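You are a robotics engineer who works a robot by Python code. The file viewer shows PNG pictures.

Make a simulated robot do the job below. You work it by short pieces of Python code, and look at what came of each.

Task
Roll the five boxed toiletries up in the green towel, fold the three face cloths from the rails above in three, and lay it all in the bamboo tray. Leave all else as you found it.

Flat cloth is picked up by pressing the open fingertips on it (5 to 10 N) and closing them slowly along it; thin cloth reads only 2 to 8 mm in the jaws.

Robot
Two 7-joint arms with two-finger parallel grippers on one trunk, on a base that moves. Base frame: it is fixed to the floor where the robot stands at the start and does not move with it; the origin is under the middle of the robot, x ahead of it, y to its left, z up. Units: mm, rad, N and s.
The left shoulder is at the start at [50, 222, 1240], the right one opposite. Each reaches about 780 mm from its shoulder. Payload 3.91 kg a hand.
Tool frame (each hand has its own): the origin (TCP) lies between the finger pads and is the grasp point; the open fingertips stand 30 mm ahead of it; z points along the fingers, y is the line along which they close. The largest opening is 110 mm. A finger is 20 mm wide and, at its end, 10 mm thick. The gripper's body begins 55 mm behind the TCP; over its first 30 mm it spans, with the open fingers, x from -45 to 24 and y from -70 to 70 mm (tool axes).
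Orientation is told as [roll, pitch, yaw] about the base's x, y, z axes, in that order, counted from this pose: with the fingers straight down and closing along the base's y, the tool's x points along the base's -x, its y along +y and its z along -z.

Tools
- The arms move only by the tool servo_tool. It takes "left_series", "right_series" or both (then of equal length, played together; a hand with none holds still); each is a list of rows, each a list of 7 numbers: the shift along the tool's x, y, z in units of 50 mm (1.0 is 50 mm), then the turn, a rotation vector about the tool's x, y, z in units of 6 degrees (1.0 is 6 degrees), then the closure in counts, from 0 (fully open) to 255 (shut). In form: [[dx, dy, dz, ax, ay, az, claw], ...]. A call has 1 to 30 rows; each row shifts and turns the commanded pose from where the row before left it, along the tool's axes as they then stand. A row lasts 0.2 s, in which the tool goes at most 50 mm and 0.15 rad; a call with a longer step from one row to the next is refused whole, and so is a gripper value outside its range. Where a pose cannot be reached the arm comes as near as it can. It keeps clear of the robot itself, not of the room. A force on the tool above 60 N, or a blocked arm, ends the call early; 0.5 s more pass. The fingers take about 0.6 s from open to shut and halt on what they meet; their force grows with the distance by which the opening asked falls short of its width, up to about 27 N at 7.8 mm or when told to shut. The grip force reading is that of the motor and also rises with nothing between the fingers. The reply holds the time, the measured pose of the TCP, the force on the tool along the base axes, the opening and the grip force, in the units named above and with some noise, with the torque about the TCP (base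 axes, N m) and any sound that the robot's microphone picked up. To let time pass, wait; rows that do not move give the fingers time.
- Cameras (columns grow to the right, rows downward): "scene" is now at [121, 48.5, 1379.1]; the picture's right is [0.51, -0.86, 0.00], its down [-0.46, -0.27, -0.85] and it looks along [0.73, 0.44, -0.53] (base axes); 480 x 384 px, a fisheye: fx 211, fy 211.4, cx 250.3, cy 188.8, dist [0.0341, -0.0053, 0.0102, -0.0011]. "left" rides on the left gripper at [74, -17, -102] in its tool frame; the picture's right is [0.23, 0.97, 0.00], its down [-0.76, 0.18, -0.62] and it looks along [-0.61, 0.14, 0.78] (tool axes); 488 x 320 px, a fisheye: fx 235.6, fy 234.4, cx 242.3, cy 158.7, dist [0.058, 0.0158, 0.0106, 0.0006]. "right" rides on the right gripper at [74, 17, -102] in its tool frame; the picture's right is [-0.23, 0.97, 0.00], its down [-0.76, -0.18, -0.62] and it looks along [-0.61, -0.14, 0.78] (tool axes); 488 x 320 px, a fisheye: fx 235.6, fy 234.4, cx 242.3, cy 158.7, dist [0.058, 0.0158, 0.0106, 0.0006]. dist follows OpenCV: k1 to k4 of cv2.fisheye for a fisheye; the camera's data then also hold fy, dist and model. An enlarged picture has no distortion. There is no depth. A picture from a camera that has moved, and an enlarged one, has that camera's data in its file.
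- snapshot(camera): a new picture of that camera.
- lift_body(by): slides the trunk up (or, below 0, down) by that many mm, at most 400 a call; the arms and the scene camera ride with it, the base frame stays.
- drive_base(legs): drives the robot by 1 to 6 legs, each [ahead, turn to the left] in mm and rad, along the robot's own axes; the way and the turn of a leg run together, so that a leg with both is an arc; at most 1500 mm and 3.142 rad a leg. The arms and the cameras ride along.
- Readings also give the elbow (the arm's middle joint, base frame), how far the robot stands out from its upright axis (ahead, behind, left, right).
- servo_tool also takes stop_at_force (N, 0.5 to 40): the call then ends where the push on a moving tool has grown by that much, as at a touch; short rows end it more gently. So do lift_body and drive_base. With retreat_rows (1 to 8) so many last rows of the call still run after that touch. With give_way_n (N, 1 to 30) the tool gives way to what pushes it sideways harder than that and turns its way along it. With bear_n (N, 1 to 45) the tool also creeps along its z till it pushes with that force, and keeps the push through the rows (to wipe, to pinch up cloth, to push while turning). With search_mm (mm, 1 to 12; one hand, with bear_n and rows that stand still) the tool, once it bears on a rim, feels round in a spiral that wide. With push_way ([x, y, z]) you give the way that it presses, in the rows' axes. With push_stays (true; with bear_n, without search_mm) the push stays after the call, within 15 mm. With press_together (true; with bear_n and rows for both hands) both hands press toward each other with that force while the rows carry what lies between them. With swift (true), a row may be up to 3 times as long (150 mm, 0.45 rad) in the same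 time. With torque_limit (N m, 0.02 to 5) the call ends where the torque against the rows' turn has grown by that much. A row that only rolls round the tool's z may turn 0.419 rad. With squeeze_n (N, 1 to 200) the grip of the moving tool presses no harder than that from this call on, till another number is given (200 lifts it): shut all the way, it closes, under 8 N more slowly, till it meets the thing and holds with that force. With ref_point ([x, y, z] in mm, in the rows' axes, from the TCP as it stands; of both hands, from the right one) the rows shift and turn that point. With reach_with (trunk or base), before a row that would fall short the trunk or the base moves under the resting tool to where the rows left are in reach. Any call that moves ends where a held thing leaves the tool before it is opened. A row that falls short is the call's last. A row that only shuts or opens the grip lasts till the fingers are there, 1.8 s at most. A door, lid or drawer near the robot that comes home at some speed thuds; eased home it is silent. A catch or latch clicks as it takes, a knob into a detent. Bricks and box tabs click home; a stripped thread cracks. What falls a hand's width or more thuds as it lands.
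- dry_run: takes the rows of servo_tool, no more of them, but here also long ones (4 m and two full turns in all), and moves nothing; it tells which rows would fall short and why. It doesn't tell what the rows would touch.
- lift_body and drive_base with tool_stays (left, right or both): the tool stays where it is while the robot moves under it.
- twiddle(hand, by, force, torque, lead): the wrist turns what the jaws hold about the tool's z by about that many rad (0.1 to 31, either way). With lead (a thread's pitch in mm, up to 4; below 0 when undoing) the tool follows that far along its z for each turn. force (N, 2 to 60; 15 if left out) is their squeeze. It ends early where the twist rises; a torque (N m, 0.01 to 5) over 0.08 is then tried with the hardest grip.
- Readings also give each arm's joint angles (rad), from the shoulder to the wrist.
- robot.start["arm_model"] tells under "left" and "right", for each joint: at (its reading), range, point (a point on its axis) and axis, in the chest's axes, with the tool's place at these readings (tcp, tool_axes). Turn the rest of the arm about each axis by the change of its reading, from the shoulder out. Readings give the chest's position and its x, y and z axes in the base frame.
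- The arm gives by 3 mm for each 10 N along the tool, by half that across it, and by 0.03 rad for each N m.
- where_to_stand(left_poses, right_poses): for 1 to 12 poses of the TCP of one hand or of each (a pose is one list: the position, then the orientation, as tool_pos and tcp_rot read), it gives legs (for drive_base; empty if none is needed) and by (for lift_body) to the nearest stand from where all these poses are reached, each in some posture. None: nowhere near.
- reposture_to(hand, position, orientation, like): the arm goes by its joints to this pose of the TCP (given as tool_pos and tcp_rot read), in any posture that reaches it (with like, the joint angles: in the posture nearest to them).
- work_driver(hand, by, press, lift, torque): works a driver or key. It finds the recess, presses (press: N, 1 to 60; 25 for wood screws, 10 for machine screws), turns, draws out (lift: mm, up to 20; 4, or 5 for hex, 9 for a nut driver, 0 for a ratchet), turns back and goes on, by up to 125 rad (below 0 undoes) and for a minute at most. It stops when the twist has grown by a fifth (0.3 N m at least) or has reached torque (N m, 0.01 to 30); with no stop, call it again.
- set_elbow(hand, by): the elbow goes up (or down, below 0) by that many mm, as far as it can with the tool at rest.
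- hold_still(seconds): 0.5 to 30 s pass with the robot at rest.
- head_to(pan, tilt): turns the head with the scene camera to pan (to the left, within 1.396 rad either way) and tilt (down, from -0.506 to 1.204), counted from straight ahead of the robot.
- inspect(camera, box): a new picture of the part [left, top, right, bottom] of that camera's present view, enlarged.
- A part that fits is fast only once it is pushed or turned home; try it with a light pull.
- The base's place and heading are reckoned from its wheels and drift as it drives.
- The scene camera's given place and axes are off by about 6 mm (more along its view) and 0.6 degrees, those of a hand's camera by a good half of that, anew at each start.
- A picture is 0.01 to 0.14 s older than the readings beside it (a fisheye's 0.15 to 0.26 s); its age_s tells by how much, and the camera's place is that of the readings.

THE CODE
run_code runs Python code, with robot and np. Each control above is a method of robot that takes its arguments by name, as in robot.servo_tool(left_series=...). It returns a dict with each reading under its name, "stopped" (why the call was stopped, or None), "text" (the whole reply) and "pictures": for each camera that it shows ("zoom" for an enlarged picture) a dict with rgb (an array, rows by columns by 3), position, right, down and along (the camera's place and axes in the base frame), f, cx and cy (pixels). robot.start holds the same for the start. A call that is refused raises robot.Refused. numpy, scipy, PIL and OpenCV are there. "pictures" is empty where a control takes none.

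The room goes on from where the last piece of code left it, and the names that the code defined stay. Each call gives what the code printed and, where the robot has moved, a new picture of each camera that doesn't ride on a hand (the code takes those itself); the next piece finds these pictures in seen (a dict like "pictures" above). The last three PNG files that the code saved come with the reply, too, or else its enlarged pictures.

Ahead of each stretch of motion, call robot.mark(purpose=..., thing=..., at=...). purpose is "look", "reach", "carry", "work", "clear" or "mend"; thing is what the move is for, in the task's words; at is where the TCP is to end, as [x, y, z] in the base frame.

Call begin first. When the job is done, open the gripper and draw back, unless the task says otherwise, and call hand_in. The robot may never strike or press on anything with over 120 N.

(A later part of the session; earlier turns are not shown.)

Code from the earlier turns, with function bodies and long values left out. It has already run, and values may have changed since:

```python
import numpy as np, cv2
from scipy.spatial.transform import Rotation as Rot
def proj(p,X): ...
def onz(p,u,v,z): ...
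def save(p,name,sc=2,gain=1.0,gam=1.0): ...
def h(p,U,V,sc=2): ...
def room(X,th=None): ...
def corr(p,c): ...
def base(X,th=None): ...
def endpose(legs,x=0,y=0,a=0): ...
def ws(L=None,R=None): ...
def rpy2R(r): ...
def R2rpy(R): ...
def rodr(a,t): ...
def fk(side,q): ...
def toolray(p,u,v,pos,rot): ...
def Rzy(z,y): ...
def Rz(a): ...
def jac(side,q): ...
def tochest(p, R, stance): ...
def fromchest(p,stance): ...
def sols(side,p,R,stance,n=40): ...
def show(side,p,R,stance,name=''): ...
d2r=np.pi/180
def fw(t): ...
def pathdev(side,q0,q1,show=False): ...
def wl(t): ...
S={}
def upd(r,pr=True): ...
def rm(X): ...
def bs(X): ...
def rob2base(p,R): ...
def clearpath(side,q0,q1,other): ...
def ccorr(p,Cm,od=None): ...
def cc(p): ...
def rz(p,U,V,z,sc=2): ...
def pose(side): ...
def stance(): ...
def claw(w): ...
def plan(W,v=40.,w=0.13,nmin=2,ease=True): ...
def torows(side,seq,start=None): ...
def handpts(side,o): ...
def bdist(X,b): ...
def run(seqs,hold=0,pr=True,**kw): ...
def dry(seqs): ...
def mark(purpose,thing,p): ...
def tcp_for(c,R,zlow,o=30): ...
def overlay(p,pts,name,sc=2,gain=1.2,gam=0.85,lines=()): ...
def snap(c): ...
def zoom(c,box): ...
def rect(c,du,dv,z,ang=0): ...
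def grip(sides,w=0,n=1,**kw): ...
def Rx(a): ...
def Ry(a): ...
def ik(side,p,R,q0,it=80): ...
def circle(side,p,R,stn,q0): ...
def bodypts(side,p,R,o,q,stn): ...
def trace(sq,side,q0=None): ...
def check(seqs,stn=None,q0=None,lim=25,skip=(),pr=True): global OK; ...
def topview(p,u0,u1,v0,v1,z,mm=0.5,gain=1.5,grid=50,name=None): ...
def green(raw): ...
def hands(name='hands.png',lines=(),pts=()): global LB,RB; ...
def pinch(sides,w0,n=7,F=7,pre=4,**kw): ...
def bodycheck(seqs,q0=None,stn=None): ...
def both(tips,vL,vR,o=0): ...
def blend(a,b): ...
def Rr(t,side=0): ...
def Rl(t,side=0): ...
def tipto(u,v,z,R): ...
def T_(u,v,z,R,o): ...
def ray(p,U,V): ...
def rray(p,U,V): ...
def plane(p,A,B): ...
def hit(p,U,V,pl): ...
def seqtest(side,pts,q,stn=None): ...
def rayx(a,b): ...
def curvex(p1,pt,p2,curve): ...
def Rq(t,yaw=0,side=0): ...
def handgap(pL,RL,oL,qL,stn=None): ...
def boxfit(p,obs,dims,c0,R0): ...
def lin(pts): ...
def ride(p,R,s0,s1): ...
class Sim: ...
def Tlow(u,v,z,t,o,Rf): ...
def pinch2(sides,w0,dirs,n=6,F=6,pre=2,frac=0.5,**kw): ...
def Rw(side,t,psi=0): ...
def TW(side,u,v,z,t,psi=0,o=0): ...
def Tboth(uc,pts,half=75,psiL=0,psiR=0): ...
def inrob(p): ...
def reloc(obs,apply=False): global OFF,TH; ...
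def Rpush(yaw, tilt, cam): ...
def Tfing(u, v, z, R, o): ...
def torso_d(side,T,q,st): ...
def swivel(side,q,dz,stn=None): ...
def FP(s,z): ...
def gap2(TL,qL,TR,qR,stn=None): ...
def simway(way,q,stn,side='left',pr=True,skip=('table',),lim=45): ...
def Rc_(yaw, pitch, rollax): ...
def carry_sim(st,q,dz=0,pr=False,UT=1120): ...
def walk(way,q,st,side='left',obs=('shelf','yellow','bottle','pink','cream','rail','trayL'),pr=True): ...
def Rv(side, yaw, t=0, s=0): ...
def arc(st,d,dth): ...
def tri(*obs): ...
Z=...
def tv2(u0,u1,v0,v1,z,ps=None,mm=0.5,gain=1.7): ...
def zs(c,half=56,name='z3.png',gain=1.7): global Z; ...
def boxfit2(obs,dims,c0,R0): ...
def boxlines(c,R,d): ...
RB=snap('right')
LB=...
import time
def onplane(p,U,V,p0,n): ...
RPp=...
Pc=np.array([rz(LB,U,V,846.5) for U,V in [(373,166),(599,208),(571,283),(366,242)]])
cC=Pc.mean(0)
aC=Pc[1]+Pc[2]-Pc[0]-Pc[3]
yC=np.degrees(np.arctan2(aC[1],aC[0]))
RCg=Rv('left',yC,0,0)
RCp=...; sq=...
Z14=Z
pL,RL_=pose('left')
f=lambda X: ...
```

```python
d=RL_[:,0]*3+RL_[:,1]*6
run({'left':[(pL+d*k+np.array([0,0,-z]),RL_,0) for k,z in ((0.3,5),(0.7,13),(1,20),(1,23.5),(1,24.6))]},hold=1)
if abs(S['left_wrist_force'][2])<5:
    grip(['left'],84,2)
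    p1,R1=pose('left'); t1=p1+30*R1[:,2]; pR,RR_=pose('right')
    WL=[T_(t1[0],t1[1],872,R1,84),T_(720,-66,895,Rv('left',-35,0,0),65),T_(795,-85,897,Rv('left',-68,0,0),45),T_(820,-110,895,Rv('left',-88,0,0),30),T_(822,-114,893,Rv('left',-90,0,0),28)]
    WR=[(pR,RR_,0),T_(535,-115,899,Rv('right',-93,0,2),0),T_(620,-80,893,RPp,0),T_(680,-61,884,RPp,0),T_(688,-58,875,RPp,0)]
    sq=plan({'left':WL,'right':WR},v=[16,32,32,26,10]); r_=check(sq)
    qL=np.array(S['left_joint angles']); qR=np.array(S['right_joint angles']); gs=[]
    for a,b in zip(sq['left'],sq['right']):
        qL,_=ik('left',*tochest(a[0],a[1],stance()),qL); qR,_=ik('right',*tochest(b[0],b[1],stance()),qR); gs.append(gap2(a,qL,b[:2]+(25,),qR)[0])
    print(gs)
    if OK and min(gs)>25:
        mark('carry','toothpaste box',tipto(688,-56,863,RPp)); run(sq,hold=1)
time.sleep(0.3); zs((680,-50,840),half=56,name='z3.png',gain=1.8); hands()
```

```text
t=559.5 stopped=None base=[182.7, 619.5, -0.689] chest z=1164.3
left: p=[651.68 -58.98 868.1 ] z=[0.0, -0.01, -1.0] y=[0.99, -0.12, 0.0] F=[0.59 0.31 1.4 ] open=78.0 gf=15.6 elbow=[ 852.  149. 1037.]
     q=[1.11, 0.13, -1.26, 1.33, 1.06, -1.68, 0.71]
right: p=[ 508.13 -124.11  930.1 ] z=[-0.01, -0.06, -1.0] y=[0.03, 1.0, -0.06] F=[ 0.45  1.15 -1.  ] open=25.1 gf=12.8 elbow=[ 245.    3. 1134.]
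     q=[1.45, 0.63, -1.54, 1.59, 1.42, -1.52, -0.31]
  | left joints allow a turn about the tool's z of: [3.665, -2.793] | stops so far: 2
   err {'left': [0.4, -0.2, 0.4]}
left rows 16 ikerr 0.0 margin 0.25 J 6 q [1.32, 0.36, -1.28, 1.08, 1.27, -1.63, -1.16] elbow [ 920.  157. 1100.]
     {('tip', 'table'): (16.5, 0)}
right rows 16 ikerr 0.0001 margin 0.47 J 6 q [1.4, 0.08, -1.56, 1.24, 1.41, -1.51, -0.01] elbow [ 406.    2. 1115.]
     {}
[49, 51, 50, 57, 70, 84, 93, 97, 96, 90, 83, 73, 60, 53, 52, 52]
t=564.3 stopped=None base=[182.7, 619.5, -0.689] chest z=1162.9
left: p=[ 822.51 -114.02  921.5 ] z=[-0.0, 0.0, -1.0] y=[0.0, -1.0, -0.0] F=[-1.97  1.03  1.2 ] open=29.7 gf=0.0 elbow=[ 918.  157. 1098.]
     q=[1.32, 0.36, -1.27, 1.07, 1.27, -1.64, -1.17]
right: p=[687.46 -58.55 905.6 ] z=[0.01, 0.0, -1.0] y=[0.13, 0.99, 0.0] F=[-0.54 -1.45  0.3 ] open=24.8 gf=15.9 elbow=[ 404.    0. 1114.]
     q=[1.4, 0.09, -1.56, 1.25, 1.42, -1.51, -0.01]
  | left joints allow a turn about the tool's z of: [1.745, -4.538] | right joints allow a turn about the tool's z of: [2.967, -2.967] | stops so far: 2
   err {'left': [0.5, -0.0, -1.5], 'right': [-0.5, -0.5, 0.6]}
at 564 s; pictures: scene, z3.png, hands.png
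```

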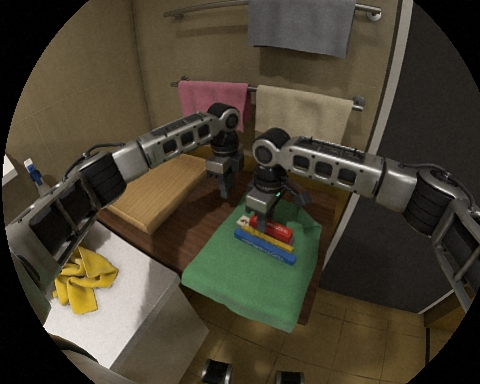

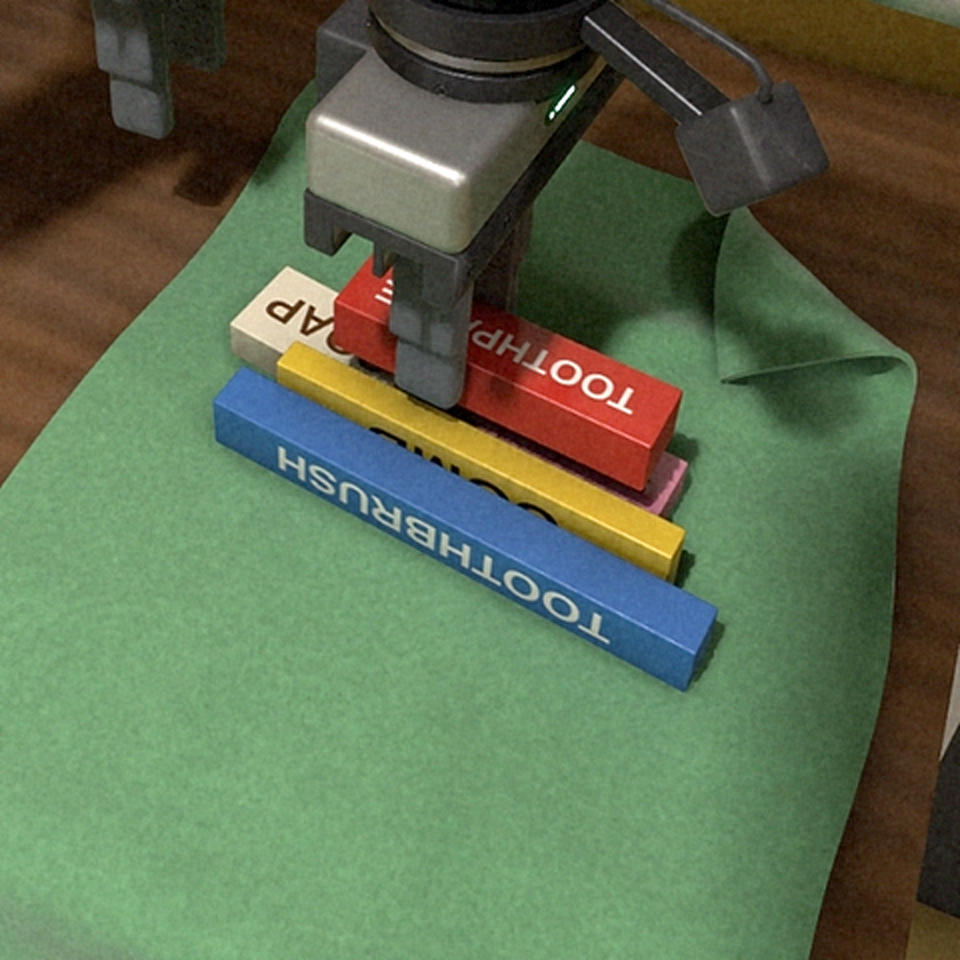

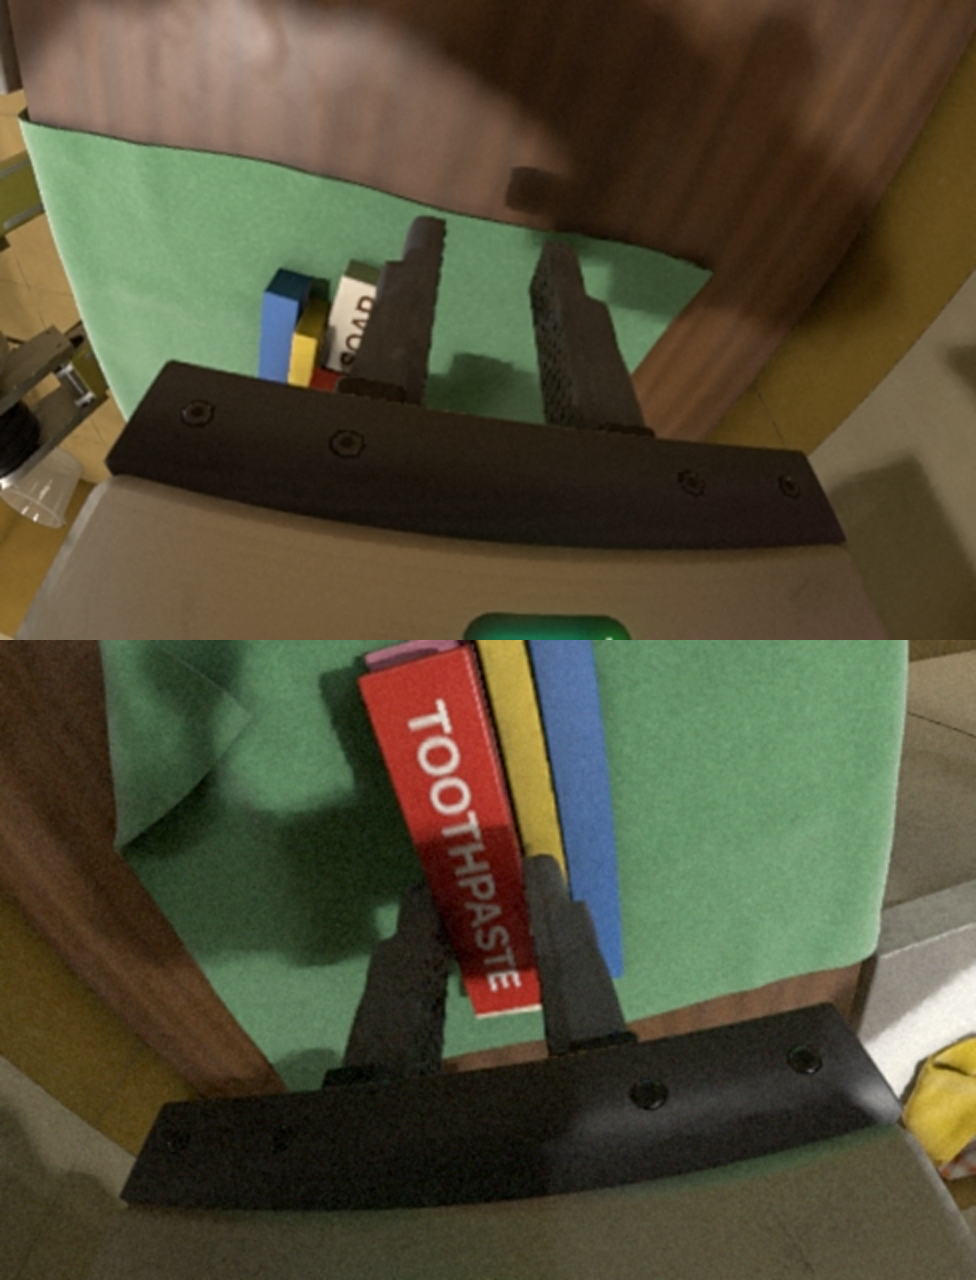

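```python
Z15=Z; pR,RR_=pose('right'); f=lambda X:(RR_.T@(X-pR)).round(1).tolist()
cf=[f(rz(RB,478,2,861.5)),f(rz(RB,523,210,861.5))]; pn=[f(rz(RB,469,6,884.6)),f(rz(RB,521,220,884.6))]; print('comb far',cf,'paste near',pn)
gap_=min(cf[0][1]-pn[0][1],cf[1][1]-pn[1][1]); print(gap_)
if gap_>1.0:
    d=RR_[:,1]*min(max(gap_-2.8,-1),2)
    run({'right':[(pR+d+np.array([0,0,-z]),RR_,0) for z in (2,7,11,12.4)]},hold=1)
    grip(['right'],30,2)
time.sleep(0.3); zs((680,-50,840),half=56,name='z3.png',gain=1.8)
```

```text
comb far [[72.7, 16.3, 43.8], [5.6, 15.6, 44.1]] paste near [[72.6, 14.5, 20.7], [13.7, 14.9, 21.0]]
0.6999999999999993
at 564 s; pictures: z3.png
```

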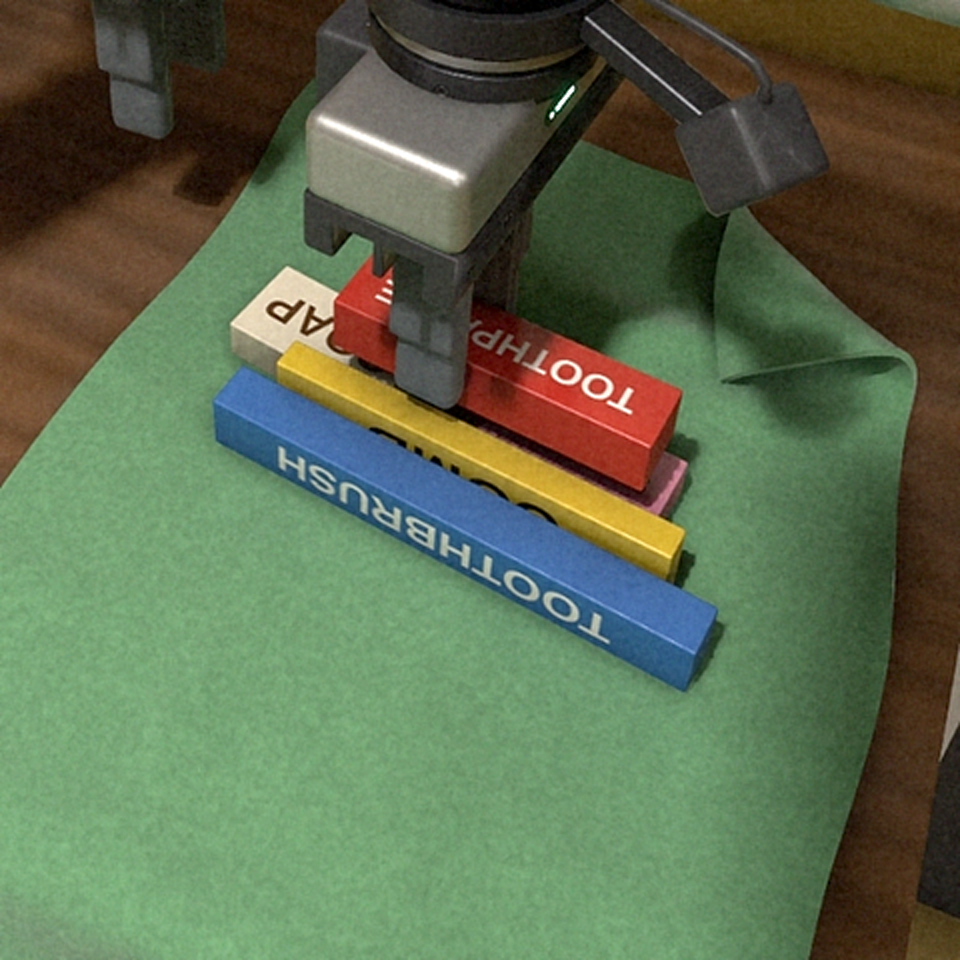

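```python
d=-RR_[:,1]*2.5
run({'right':[(pR+d+np.array([0,0,-z]),RR_,0) for z in (0.5,2,7,11,12.4)]},hold=1)
if abs(S['right_wrist_force'][2])<5: grip(['right'],30,2)
time.sleep(0.3); zs((680,-50,840),half=56,name='z3.png',gain=1.8); hands()
```

```text
t=565.8 stopped=None base=[182.7, 619.5, -0.689] chest z=1164.4
left: p=[ 822.6  -113.72  921.2 ] z=[-0.0, 0.0, -1.0] y=[0.0, -1.0, -0.0] F=[-1.86  0.83  1.  ] open=29.7 gf=0.0 elbow=[ 919.  158. 1098.]
     q=[1.32, 0.36, -1.27, 1.07, 1.27, -1.64, -1.16]
right: p=[687.25 -61.09 893.3 ] z=[0.01, 0.0, -1.0] y=[0.13, 0.99, 0.0] F=[-1.22  0.87  0.6 ] open=24.8 gf=15.4 elbow=[ 405.    2. 1112.]
     q=[1.4, 0.09, -1.59, 1.23, 1.42, -1.47, -0.03]
  | right joints allow a turn about the tool's z of: [3.491, -2.967] | stops so far: 2
   err {'right': [0.1, -0.1, 0.1]}
at 567 s; pictures: scene, z3.png, hands.png
```

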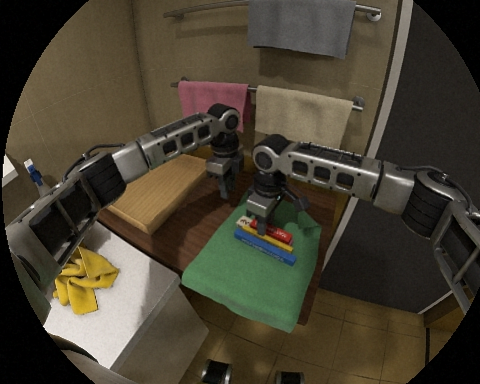

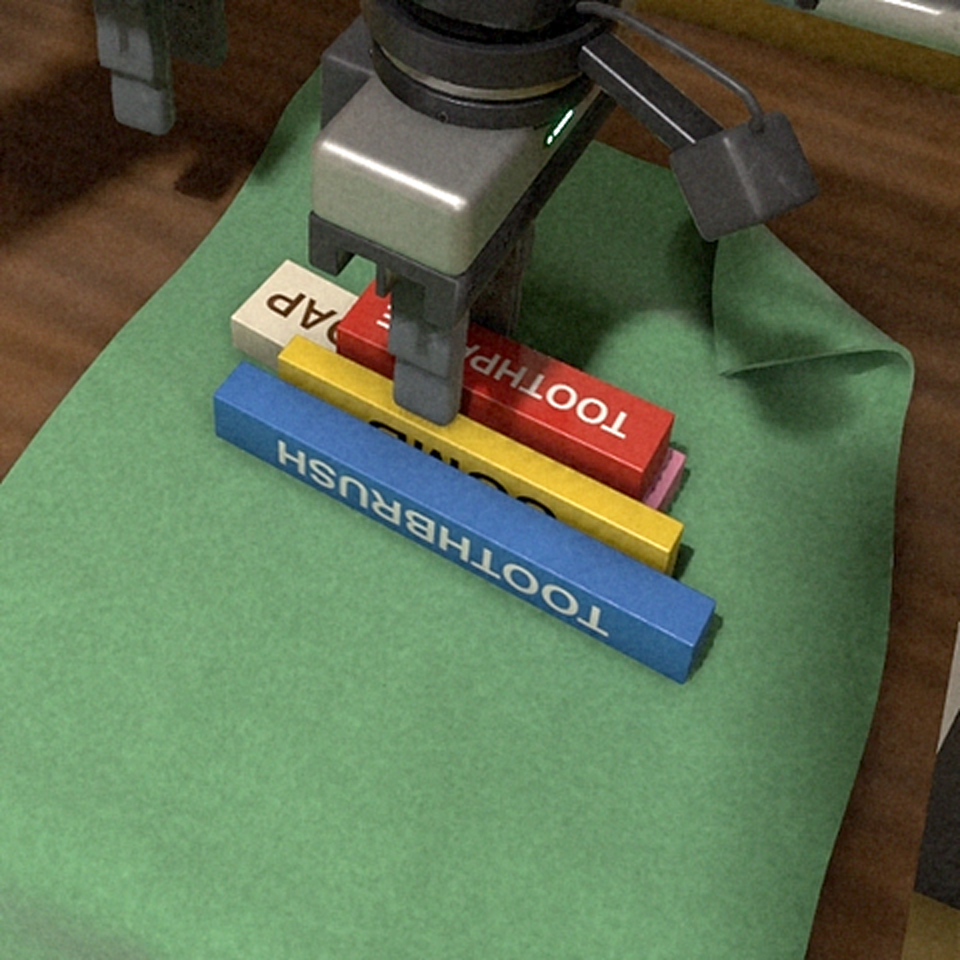

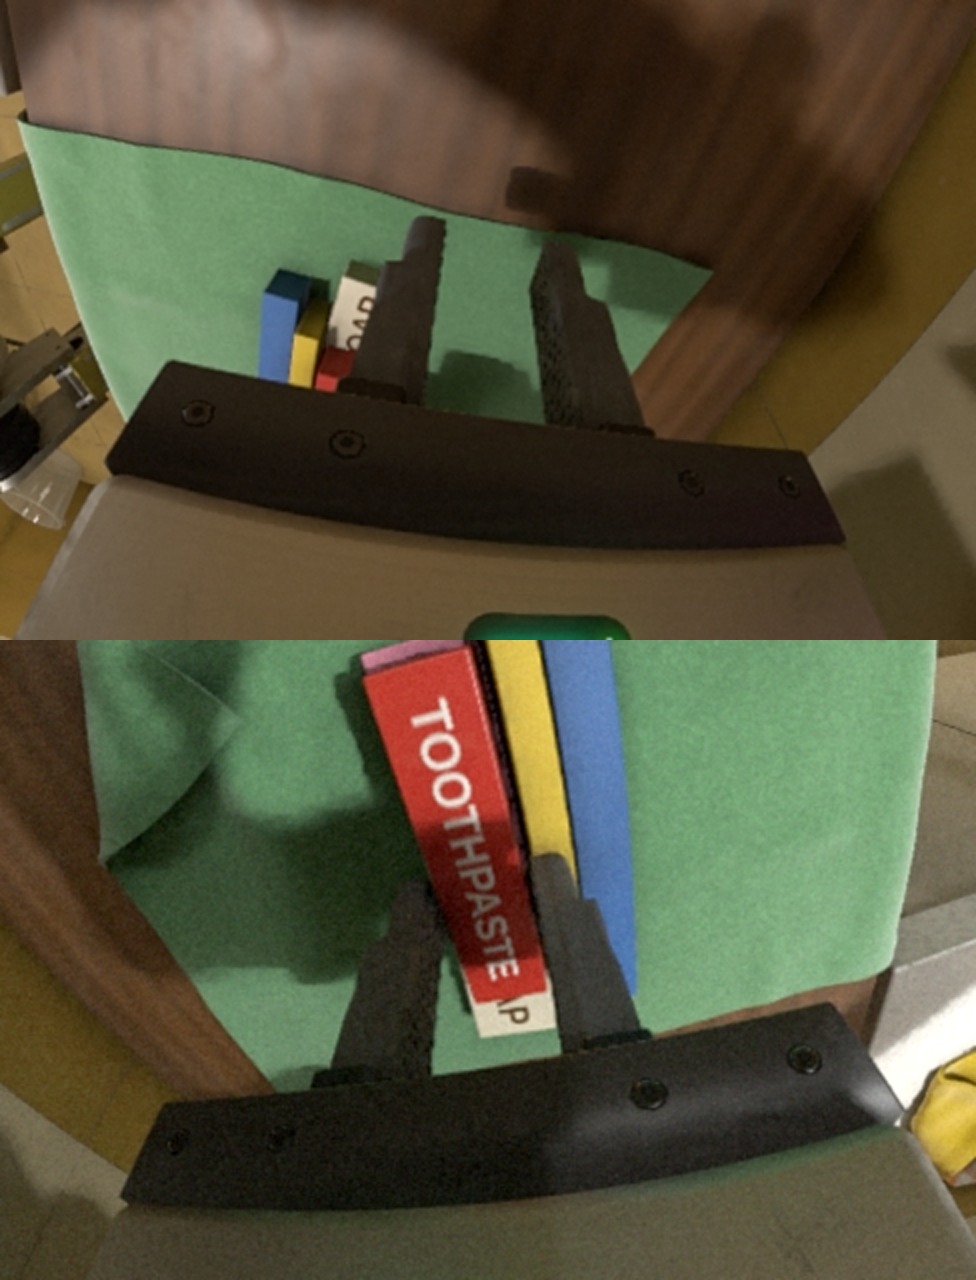

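```python
Z16=Z
print('ear corner',tri((Z16,720,375),(RB,244,80)),'ear far fold',rz(RB,103,222,840).round(1),'side fold',rz(Z16,912,352,845).round(1))
print('+u corner',rz(LB,712,270,832).round(1),[rz(LB,U,V,832).round(1).tolist() for U,V in [(620,242),(500,221),(300,172),(100,137),(640,372),(680,315)]])
zs((680,140,820),half=75,name='z3.png',gain=1.7); Z17=Z
zs((610,-150,840),half=26,name='a.png',gain=1.9); Z18=Z
Zr=zoom('right',[20,0,160,140]); overlay(Zr,[],'b.png',gain=2.2)
```

```text
ear corner (array([ 608.9, -116.1,  835.8]), np.float64(0.6)) ear far fold [ 624.2 -208.3  840. ] side fold [ 550.5 -146.   845. ]
+u corner [ 805.1 -234.5  832. ] [[807.4, -180.9, 832.0], [804.2, -123.5, 832.0], [809.9, -31.9, 832.0], [814.2, 74.0, 832.0], [729.4, -227.5, 832.0], [774.3, -231.0, 832.0]]
at 567 s; pictures: z3.png, a.png, b.png
```

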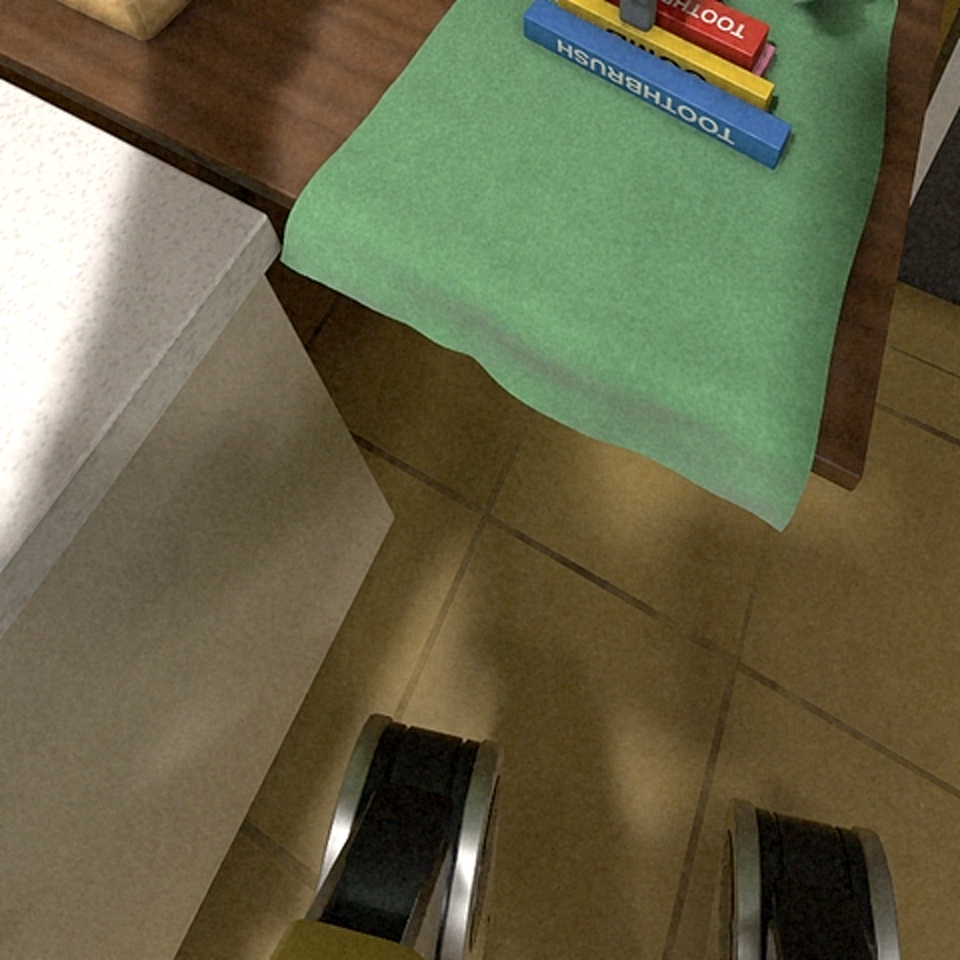

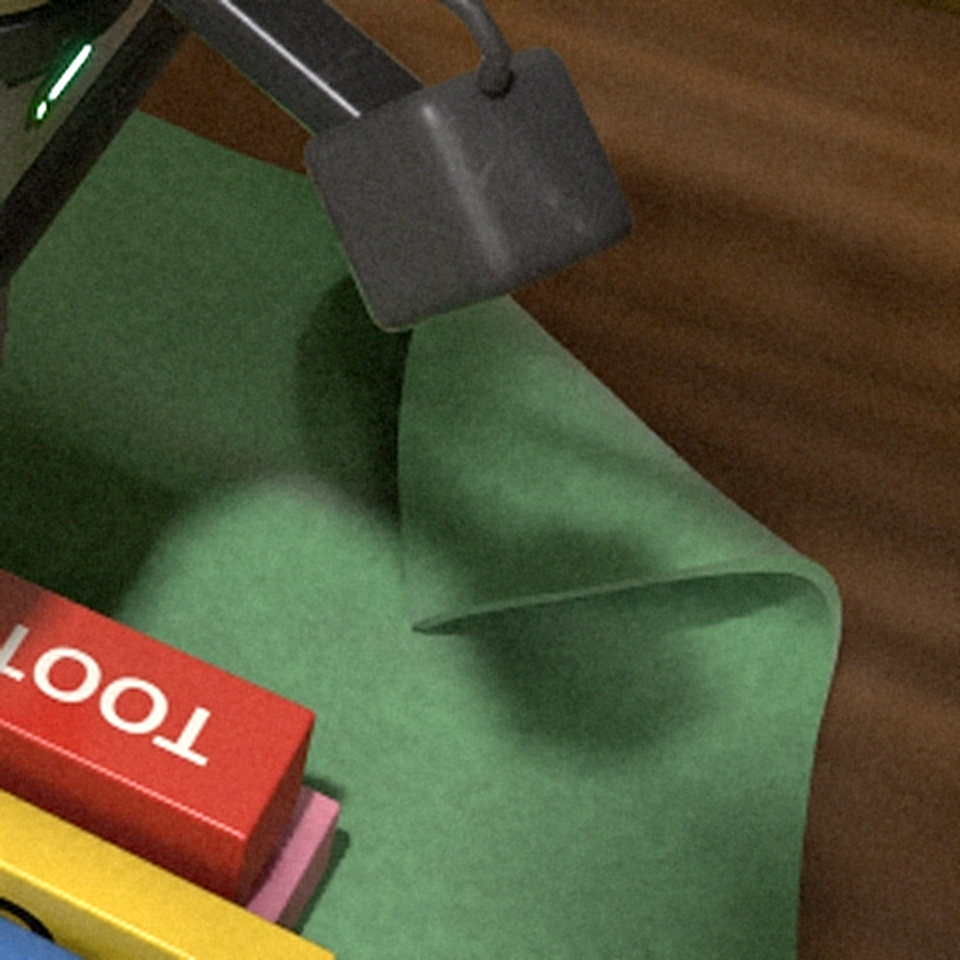

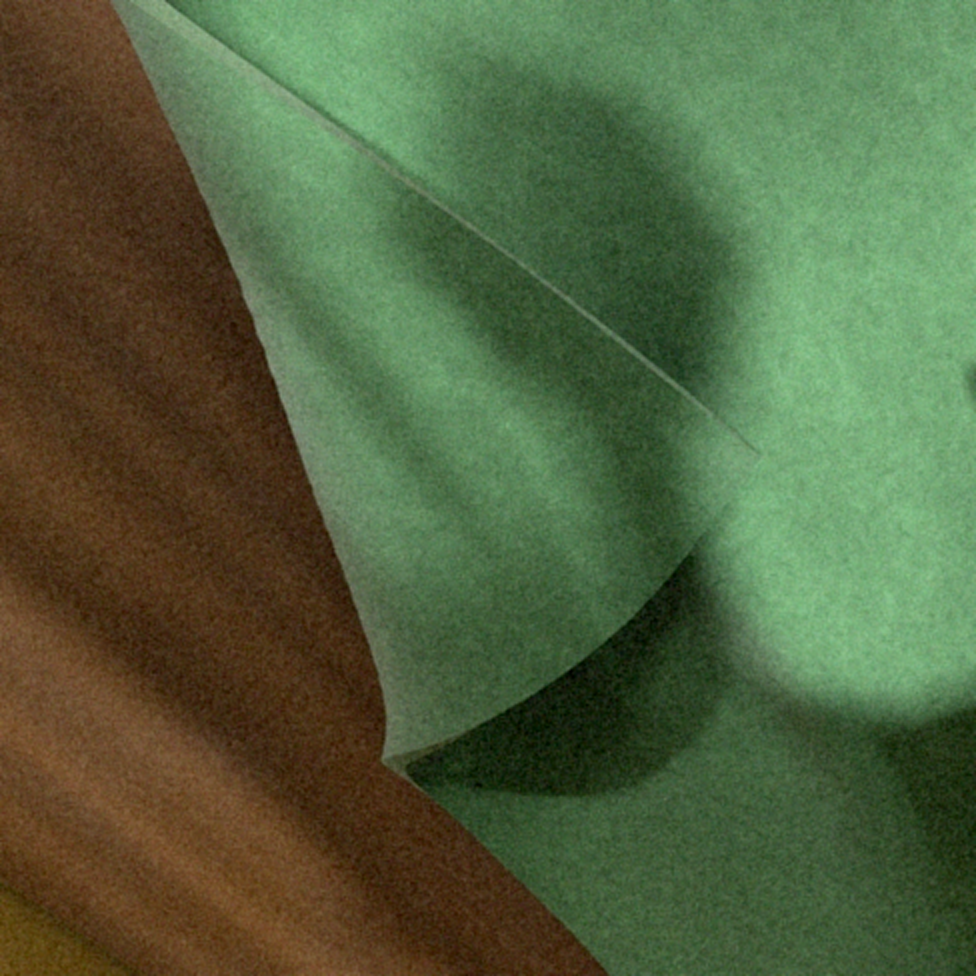

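```python
def epi(p,U,V,p2,poly,zr=(830,870)):
    poly=np.array(poly,float); dense=np.vstack([np.linspace(poly[i],poly[i+1],30) for i in range(len(poly)-1)]); best=None
    for z in np.arange(*zr,0.25):
        X=rz(p,U,V,z); uv=(proj(cc(p2),bs(X))[0]+.5)*2-.5; d=np.linalg.norm(dense-uv,axis=1).min()
        if best is None or d<best[0]: best=(d,X)
    return best[1].round(1).tolist(),round(best[0],1)
side_=[(760,455),(600,322),(450,213),(300,108),(165,5)]; far_=[(760,455),(700,545),(620,630),(520,698),(400,760)]
print([epi(Z18,U,V,Zr,side_) for U,V in [(415,628),(500,610),(600,591),(700,575)]])
print([epi(Z18,U,V,Zr,far_) for U,V in [(405,560),(400,490),(401,420),(410,340)]])
def RL2(yaw,lean,dirn,side):
    # vertical hand of the given yaw, leaned so that the fingers point toward the compass direction dirn
    a=np.array([np.cos(dirn*d2r),np.sin(dirn*d2r),0]); k=np.cross([0,0,-1.],a)
    return Rot.from_rotvec(k*lean*d2r).as_matrix()@Rv(side,yaw,0,0)
wayL=[T_(815,-160,885,RL2(-35,10,-50,'left'),45),T_(795,-215,862,RL2(43,20,-47,'left'),62),T_(795,-223.8,833.4,RL2(43,20,-47,'left'),62),T_(795,-228,846,RL2(43,22,-55,'left'),0),T_(794,-264,846,RL2(40,28,-72,'left'),0),
      T_(794,-222,905,RL2(25,22,-80,'left'),0),T_(794,-140,944,RL2(0,8,-90,'left'),0),T_(794,-70,920,RL2(-25,0,-90,'left'),0),T_(794,-45,872,RL2(-40,0,-90,'left'),0),T_(794,-50,842,RL2(-43,0,-90,'left'),0)]
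wayR=[T_(670,-80,895,Rv('right',-120,0,0),45),T_(603,-136,868,Rv('right',-200,0,0),70),T_(600,-140,837,Rv('right',-200,0,0),70),T_(565,-190,858,RL2(-208,12,-100,'right'),0),T_(552,-248,848,RL2(-212,24,-100,'right'),0),
      T_(553,-206,905,RL2(-195,18,-95,'right'),0),T_(554,-125,944,RL2(-172,6,-90,'right'),0),T_(555,-52,920,RL2(-150,0,-90,'right'),0),T_(556,-26,872,RL2(-140,0,-90,'right'),0),T_(556,-30,842,RL2(-137,0,-90,'right'),0)]
OB3=('cream','pink','rail','wall','shelf','trayN')
walk([pose('left')+(30,)]+wayL,np.array(S['left_joint angles']),stance(),'left',obs=OB3); print()
walk([pose('right')+(30,)]+wayR,np.array(S['right_joint angles']),stance(),'right',obs=OB3)
```

```text
[([609.5, -116.6, 834.8], np.float64(15.9)), ([597.7, -116.7, 845.2], np.float64(2.2)), ([584.2, -118.7, 854.5], np.float64(1.4)), ([570.9, -124.7, 858.5], np.float64(1.9))]
[([614.8, -133.9, 830.0], np.float64(14.0)), ([619.3, -147.9, 830.5], np.float64(16.6)), ([621.5, -145.5, 849.2], np.float64(15.2)), ([622.8, -143.4, 869.8], np.float64(20.0))]
   [ 815. -160.  885.] m 0.38 J 6 e 0.0 [1.3, 0.24, -1.25, 0.96, 1.06, -1.55, -0.21] [ 888.  141. 1093.] {'cream': (45, 'bar'), 'pink': (44, 'bar')}
   [ 795. -215.  862.] m 0.38 J 2 e 0.0 [1.28, -0.02, -1.17, 0.61, 0.77, -1.38, 1.09] [ 814.  119. 1085.] {'cream': (23, 'bar'), 'pink': (45, 'bar'), 'rail': (62, 'wrist'), 'wall': (63, 'tip')}
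   [ 795. -224.  833.] m 0.25 J 2 e 0.0 [1.29, -0.15, -1.17, 0.31, 0.77, -1.23, 0.99] [ 775.  114. 1090.] {'wall': (54, 'tip'), 'cream': (21, 'wrist'), 'pink': (66, 'flange')}
   [ 795. -228.  846.] m 0.37 J 2 e 0.0 [1.26, -0.04, -1.18, 0.55, 0.76, -1.26, 1.08] [ 809.  120. 1080.] {'wall': (58, 'bar'), 'cream': (27, 'flange'), 'pink': (59, 'box')}
   [ 794. -264.  846.] m 0.32 J 2 e 0.0 [1.26, -0.08, -1.14, 0.41, 0.78, -1.04, 0.97] [ 797.  118. 1083.] {'wall': (36, 'tip'), 'cream': (19, 'flange'), 'pink': (50, 'flange')}
   [ 794. -222.  905.] m 0.44 J 2 e 0.0 [1.28, 0.16, -1.12, 0.88, 0.89, -1.35, 0.81] [ 866.  134. 1087.] {'wall': (50, 'tip'), 'cream': (7, 'box'), 'pink': (28, 'box'), 'rail': (60, 'wrist')}
   [ 794. -140.  944.] m 0.32 J 6 e 0.0 [1.32, 0.31, -1.11, 1.15, 1.12, -1.69, 0.47] [ 907.  149. 1101.] {'cream': (18, 'box'), 'pink': (33, 'box'), 'rail': (66, 'wrist')}
   [794. -70. 920.] m 0.22 J 6 e 0.0 [1.25, 0.44, -1.15, 1.4, 1.23, -1.79, 0.16] [ 938.  174. 1085.] {}
   [794. -45. 872.] m 0.25 J 6 e 0.0 [1.16, 0.51, -1.2, 1.51, 1.2, -1.7, -0.05] [ 952.  195. 1063.] {}
   [794. -50. 842.] m 0.34 J 6 e 0.0 [1.12, 0.49, -1.23, 1.45, 1.17, -1.63, -0.13] [ 946.  195. 1053.] {}

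   [670. -80. 895.] m 0.47 J 6 e 0.0 [1.44, 0.13, -1.55, 1.24, 1.45, -1.54, 0.32] [ 392.   -3. 1127.] {}
   [ 603. -136.  868.] m 0.47 J 6 e 0.0 [1.37, 0.28, -1.51, 1.19, 1.39, -1.51, 1.52] [ 346.   -6. 1109.] {'cream': (54, 'wrist')}
   [ 600. -140.  837.] m 0.52 J 6 e 0.0 [1.33, 0.27, -1.53, 1.14, 1.37, -1.45, 1.49] [ 349.   -3. 1095.] {'cream': (50, 'wrist')}
   [ 565. -190.  858.] m 0.58 J 6 e 0.0 [1.38, 0.36, -1.56, 1.23, 1.22, -1.4, 1.65] [ 322.   -6. 1110.] {'cream': (35, 'bar')}
   [ 552. -248.  848.] m 0.67 J 6 e 0.0 [1.37, 0.34, -1.62, 1.12, 1.03, -1.26, 1.73] [ 330.   -6. 1105.] {'cream': (23, 'flange'), 'wall': (52, 'tip')}
   [ 553. -206.  905.] m 0.6 J 6 e 0.0 [1.47, 0.44, -1.58, 1.34, 1.19, -1.41, 1.47] [ 302.   -9. 1137.] {'cream': (13, 'box'), 'wall': (66, 'box'), 'rail': (61, 'wrist')}
   [ 554. -125.  944.] m 0.44 J 6 e 0.0 [1.54, 0.51, -1.53, 1.55, 1.44, -1.57, 1.16] [ 282.   -7. 1156.] {'cream': (29, 'box'), 'rail': (69, 'wrist')}
   [555. -52. 920.] m 0.44 J 6 e 0.0 [1.49, 0.54, -1.54, 1.75, 1.5, -1.57, 0.95] [ 270.   -4. 1142.] {}
   [556. -26. 872.] m 0.48 J 6 e 0.0 [1.4, 0.54, -1.61, 1.82, 1.4, -1.49, 0.85] [ 270.   -1. 1120.] {}
   [556. -30. 842.] m 0.55 J 6 e 0.0 [1.36, 0.53, -1.65, 1.78, 1.35, -1.43, 0.78] [ 272.    1. 1106.] {}
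at 567 s; pictures: none, as the robot has not moved
```

```python
pR,RR_=pose('right'); tR=pR+30*RR_[:,2]
RLc=RL2(43,20,-47,'left'); RRc=Rv('right',-205,0,0)
WL=[T_(822,-120,891,Rv('left',-78,0,0),32),T_(812,-160,885,RL2(-25,10,-50,'left'),46),T_(793,-208,868,RL2(33,19,-47,'left'),62),T_(792,-219,850,RLc,64)]
WR=[T_(tR[0],tR[1],885,RR_,32),T_(645,-98,898,Rv('right',-145,0,0),50),T_(604,-124,888,Rv('right',-197,0,0),66),T_(600,-128,872,RRc,68)]
sq=plan({'left':WL,'right':WR},v=[14,30,30,14],w=0.14); r_=check(sq)
def gaps(sq):
    qL=np.array(S['left_joint angles']); qR=np.array(S['right_joint angles']); gs=[]
    for a,b in zip(sq['left'],sq['right']):
        qL,_=ik('left',*tochest(a[0],a[1],stance()),qL); qR,_=ik('right',*tochest(b[0],b[1],stance()),qR); gs.append(gap2(a,qL,b,qR))
    return min(gs)
g=gaps(sq); print(g)
if OK and g[0]>25:
    mark('reach','green towel',tipto(795,-224,833,RLc)); run(sq,hold=1)
    time.sleep(0.3); zs((690,-150,840),half=60,name='z3.png',gain=1.8); hands()
```

```text
left rows 19 ikerr 0.0001 margin 0.33 J 2 q [1.28, -0.07, -1.19, 0.51, 0.78, -1.32, 1.07] elbow [ 800.  117. 1086.]
     {('bar', 'cream'): (23.3, 16), ('tip', 'table'): (16.6, 18), ('flange', 'cream'): (24.9, 18)}
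right rows 19 ikerr 0.0001 margin 0.46 J 6 q [1.38, 0.31, -1.5, 1.25, 1.39, -1.52, 1.64] elbow [ 339.   -7. 1110.]
     {}
(23, 'cam', 'bar')
at 567 s; pictures: none, as the robot has not moved
```

```python
TLp=T_(795,-223.8,833.4,RLc,62); TRp=T_(600,-128,838,RRc,68)
qL,_=ik('left',*tochest(TLp[0],TLp[1],stance()),r_['left']); qR,_=ik('right',*tochest(TRp[0],TRp[1],stance()),r_['right'])
g2=gap2(TLp,qL,TRp,qR); print(g2, gap2(sq['left'][-1],r_['left'],sq['right'][-1],r_['right']))
if OK and g2[0]>15:
    mark('reach','green towel',TLp[0]); run(sq,hold=1)
    time.sleep(0.3); zs((690,-150,840),half=60,name='z3.png',gain=1.8); hands()
```

```text
(28, 'cam', 'bar') (23, 'cam', 'bar')
t=571.2 stopped=None base=[182.7, 619.5, -0.689] chest z=1163.9
left: p=[ 784.76 -210.88  878.1 ] z=[0.24, -0.25, -0.94] y=[0.73, 0.68, 0.0] F=[0.35 0.49 1.1 ] open=64.3 gf=0.0 elbow=[ 802.  117. 1086.]
     q=[1.28, -0.06, -1.2, 0.52, 0.78, -1.32, 1.08]
right: p=[ 600.13 -127.97  902.2 ] z=[-0.0, 0.0, -1.0] y=[0.91, -0.42, -0.0] F=[-0.45  0.57 -0.7 ] open=67.8 gf=0.0 elbow=[ 339.   -6. 1108.]
     q=[1.37, 0.31, -1.49, 1.25, 1.38, -1.53, 1.64]
  | left joints allow a turn about the tool's z of: [4.014, -1.92] | right joints allow a turn about the tool's z of: [1.396, -4.538] | stops so far: 2
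   err {'left': [-0.2, 0.6, -0.1], 'right': [0.1, 0.0, 0.2]}
at 571 s; pictures: scene, z3.png, hands.png
```

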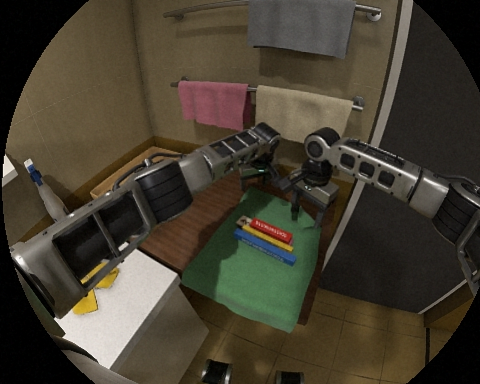

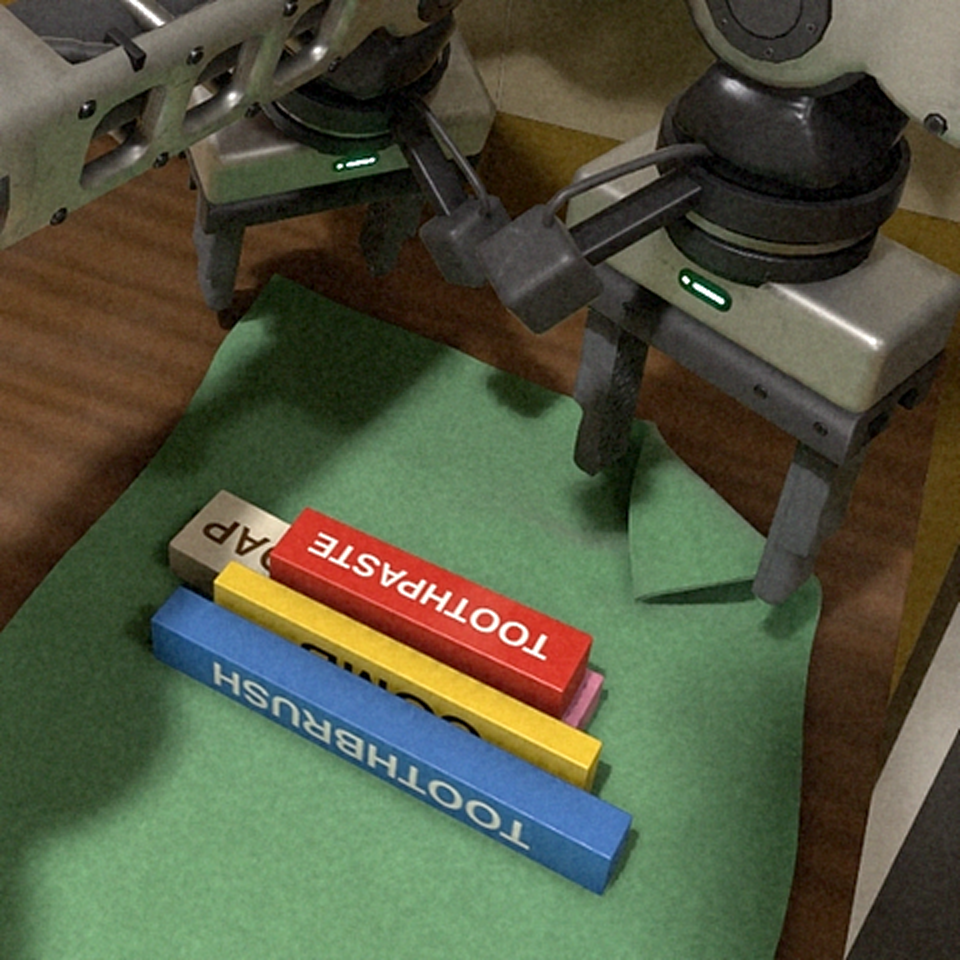

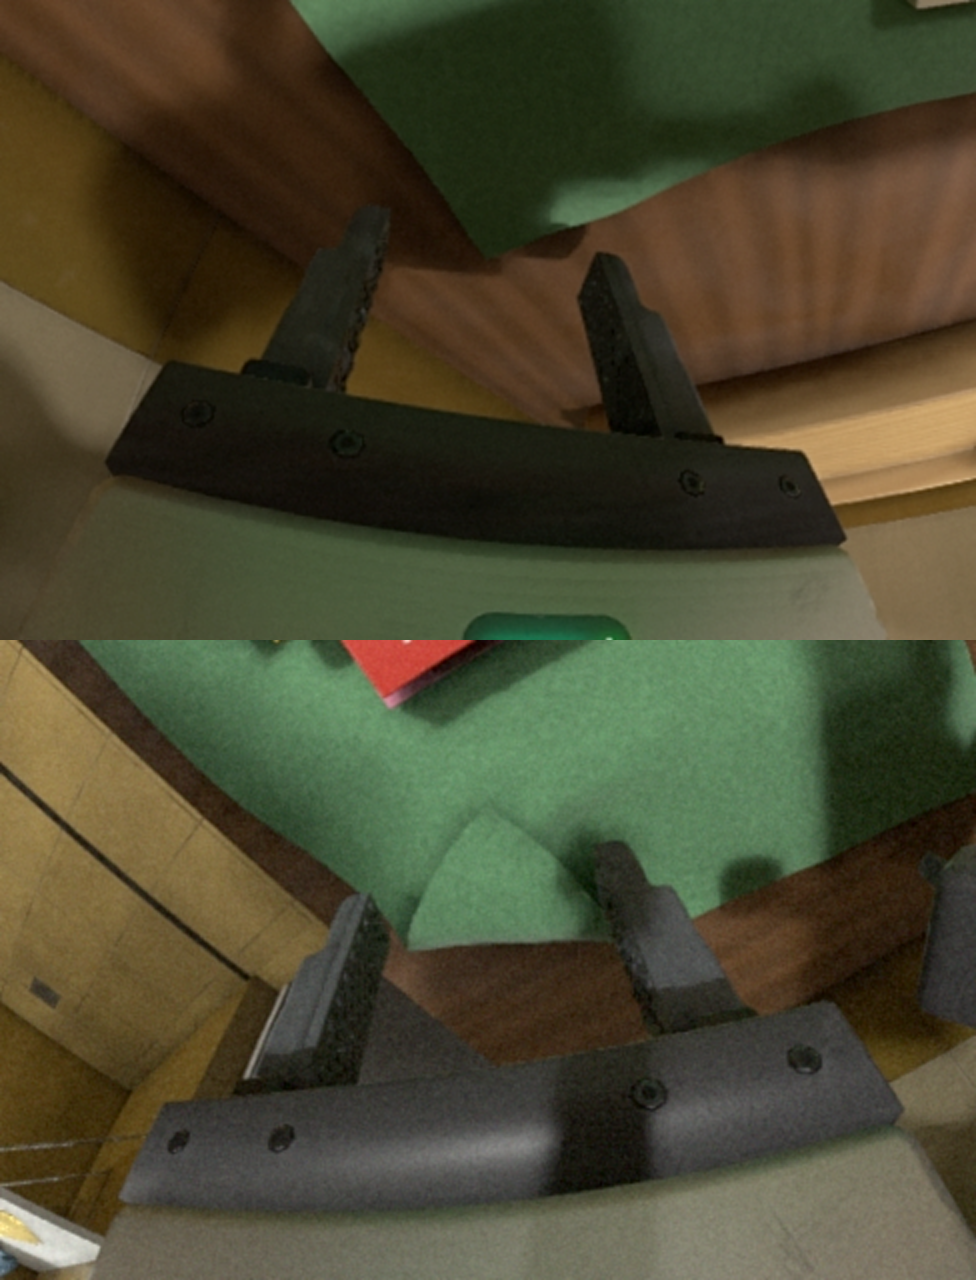

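```python
zs((600,-150,840),half=24,name='a.png',gain=1.9); Z18=Z
Zr=zoom('right',[180,60,320,200]); overlay(Zr,[],'b.png',gain=2.0)
print('L corner',rz(LB,489,258,832).round(1),[rz(LB,U,V,832).round(1).tolist() for U,V in [(400,140),(585,223),(700,178)]])
```

```text
L corner [ 812.1 -233.8  832. ] [[751.2, -224.7, 832.0], [812.2, -193.1, 832.0], [810.3, -151.0, 832.0]]
at 571 s; pictures: a.png, b.png
```

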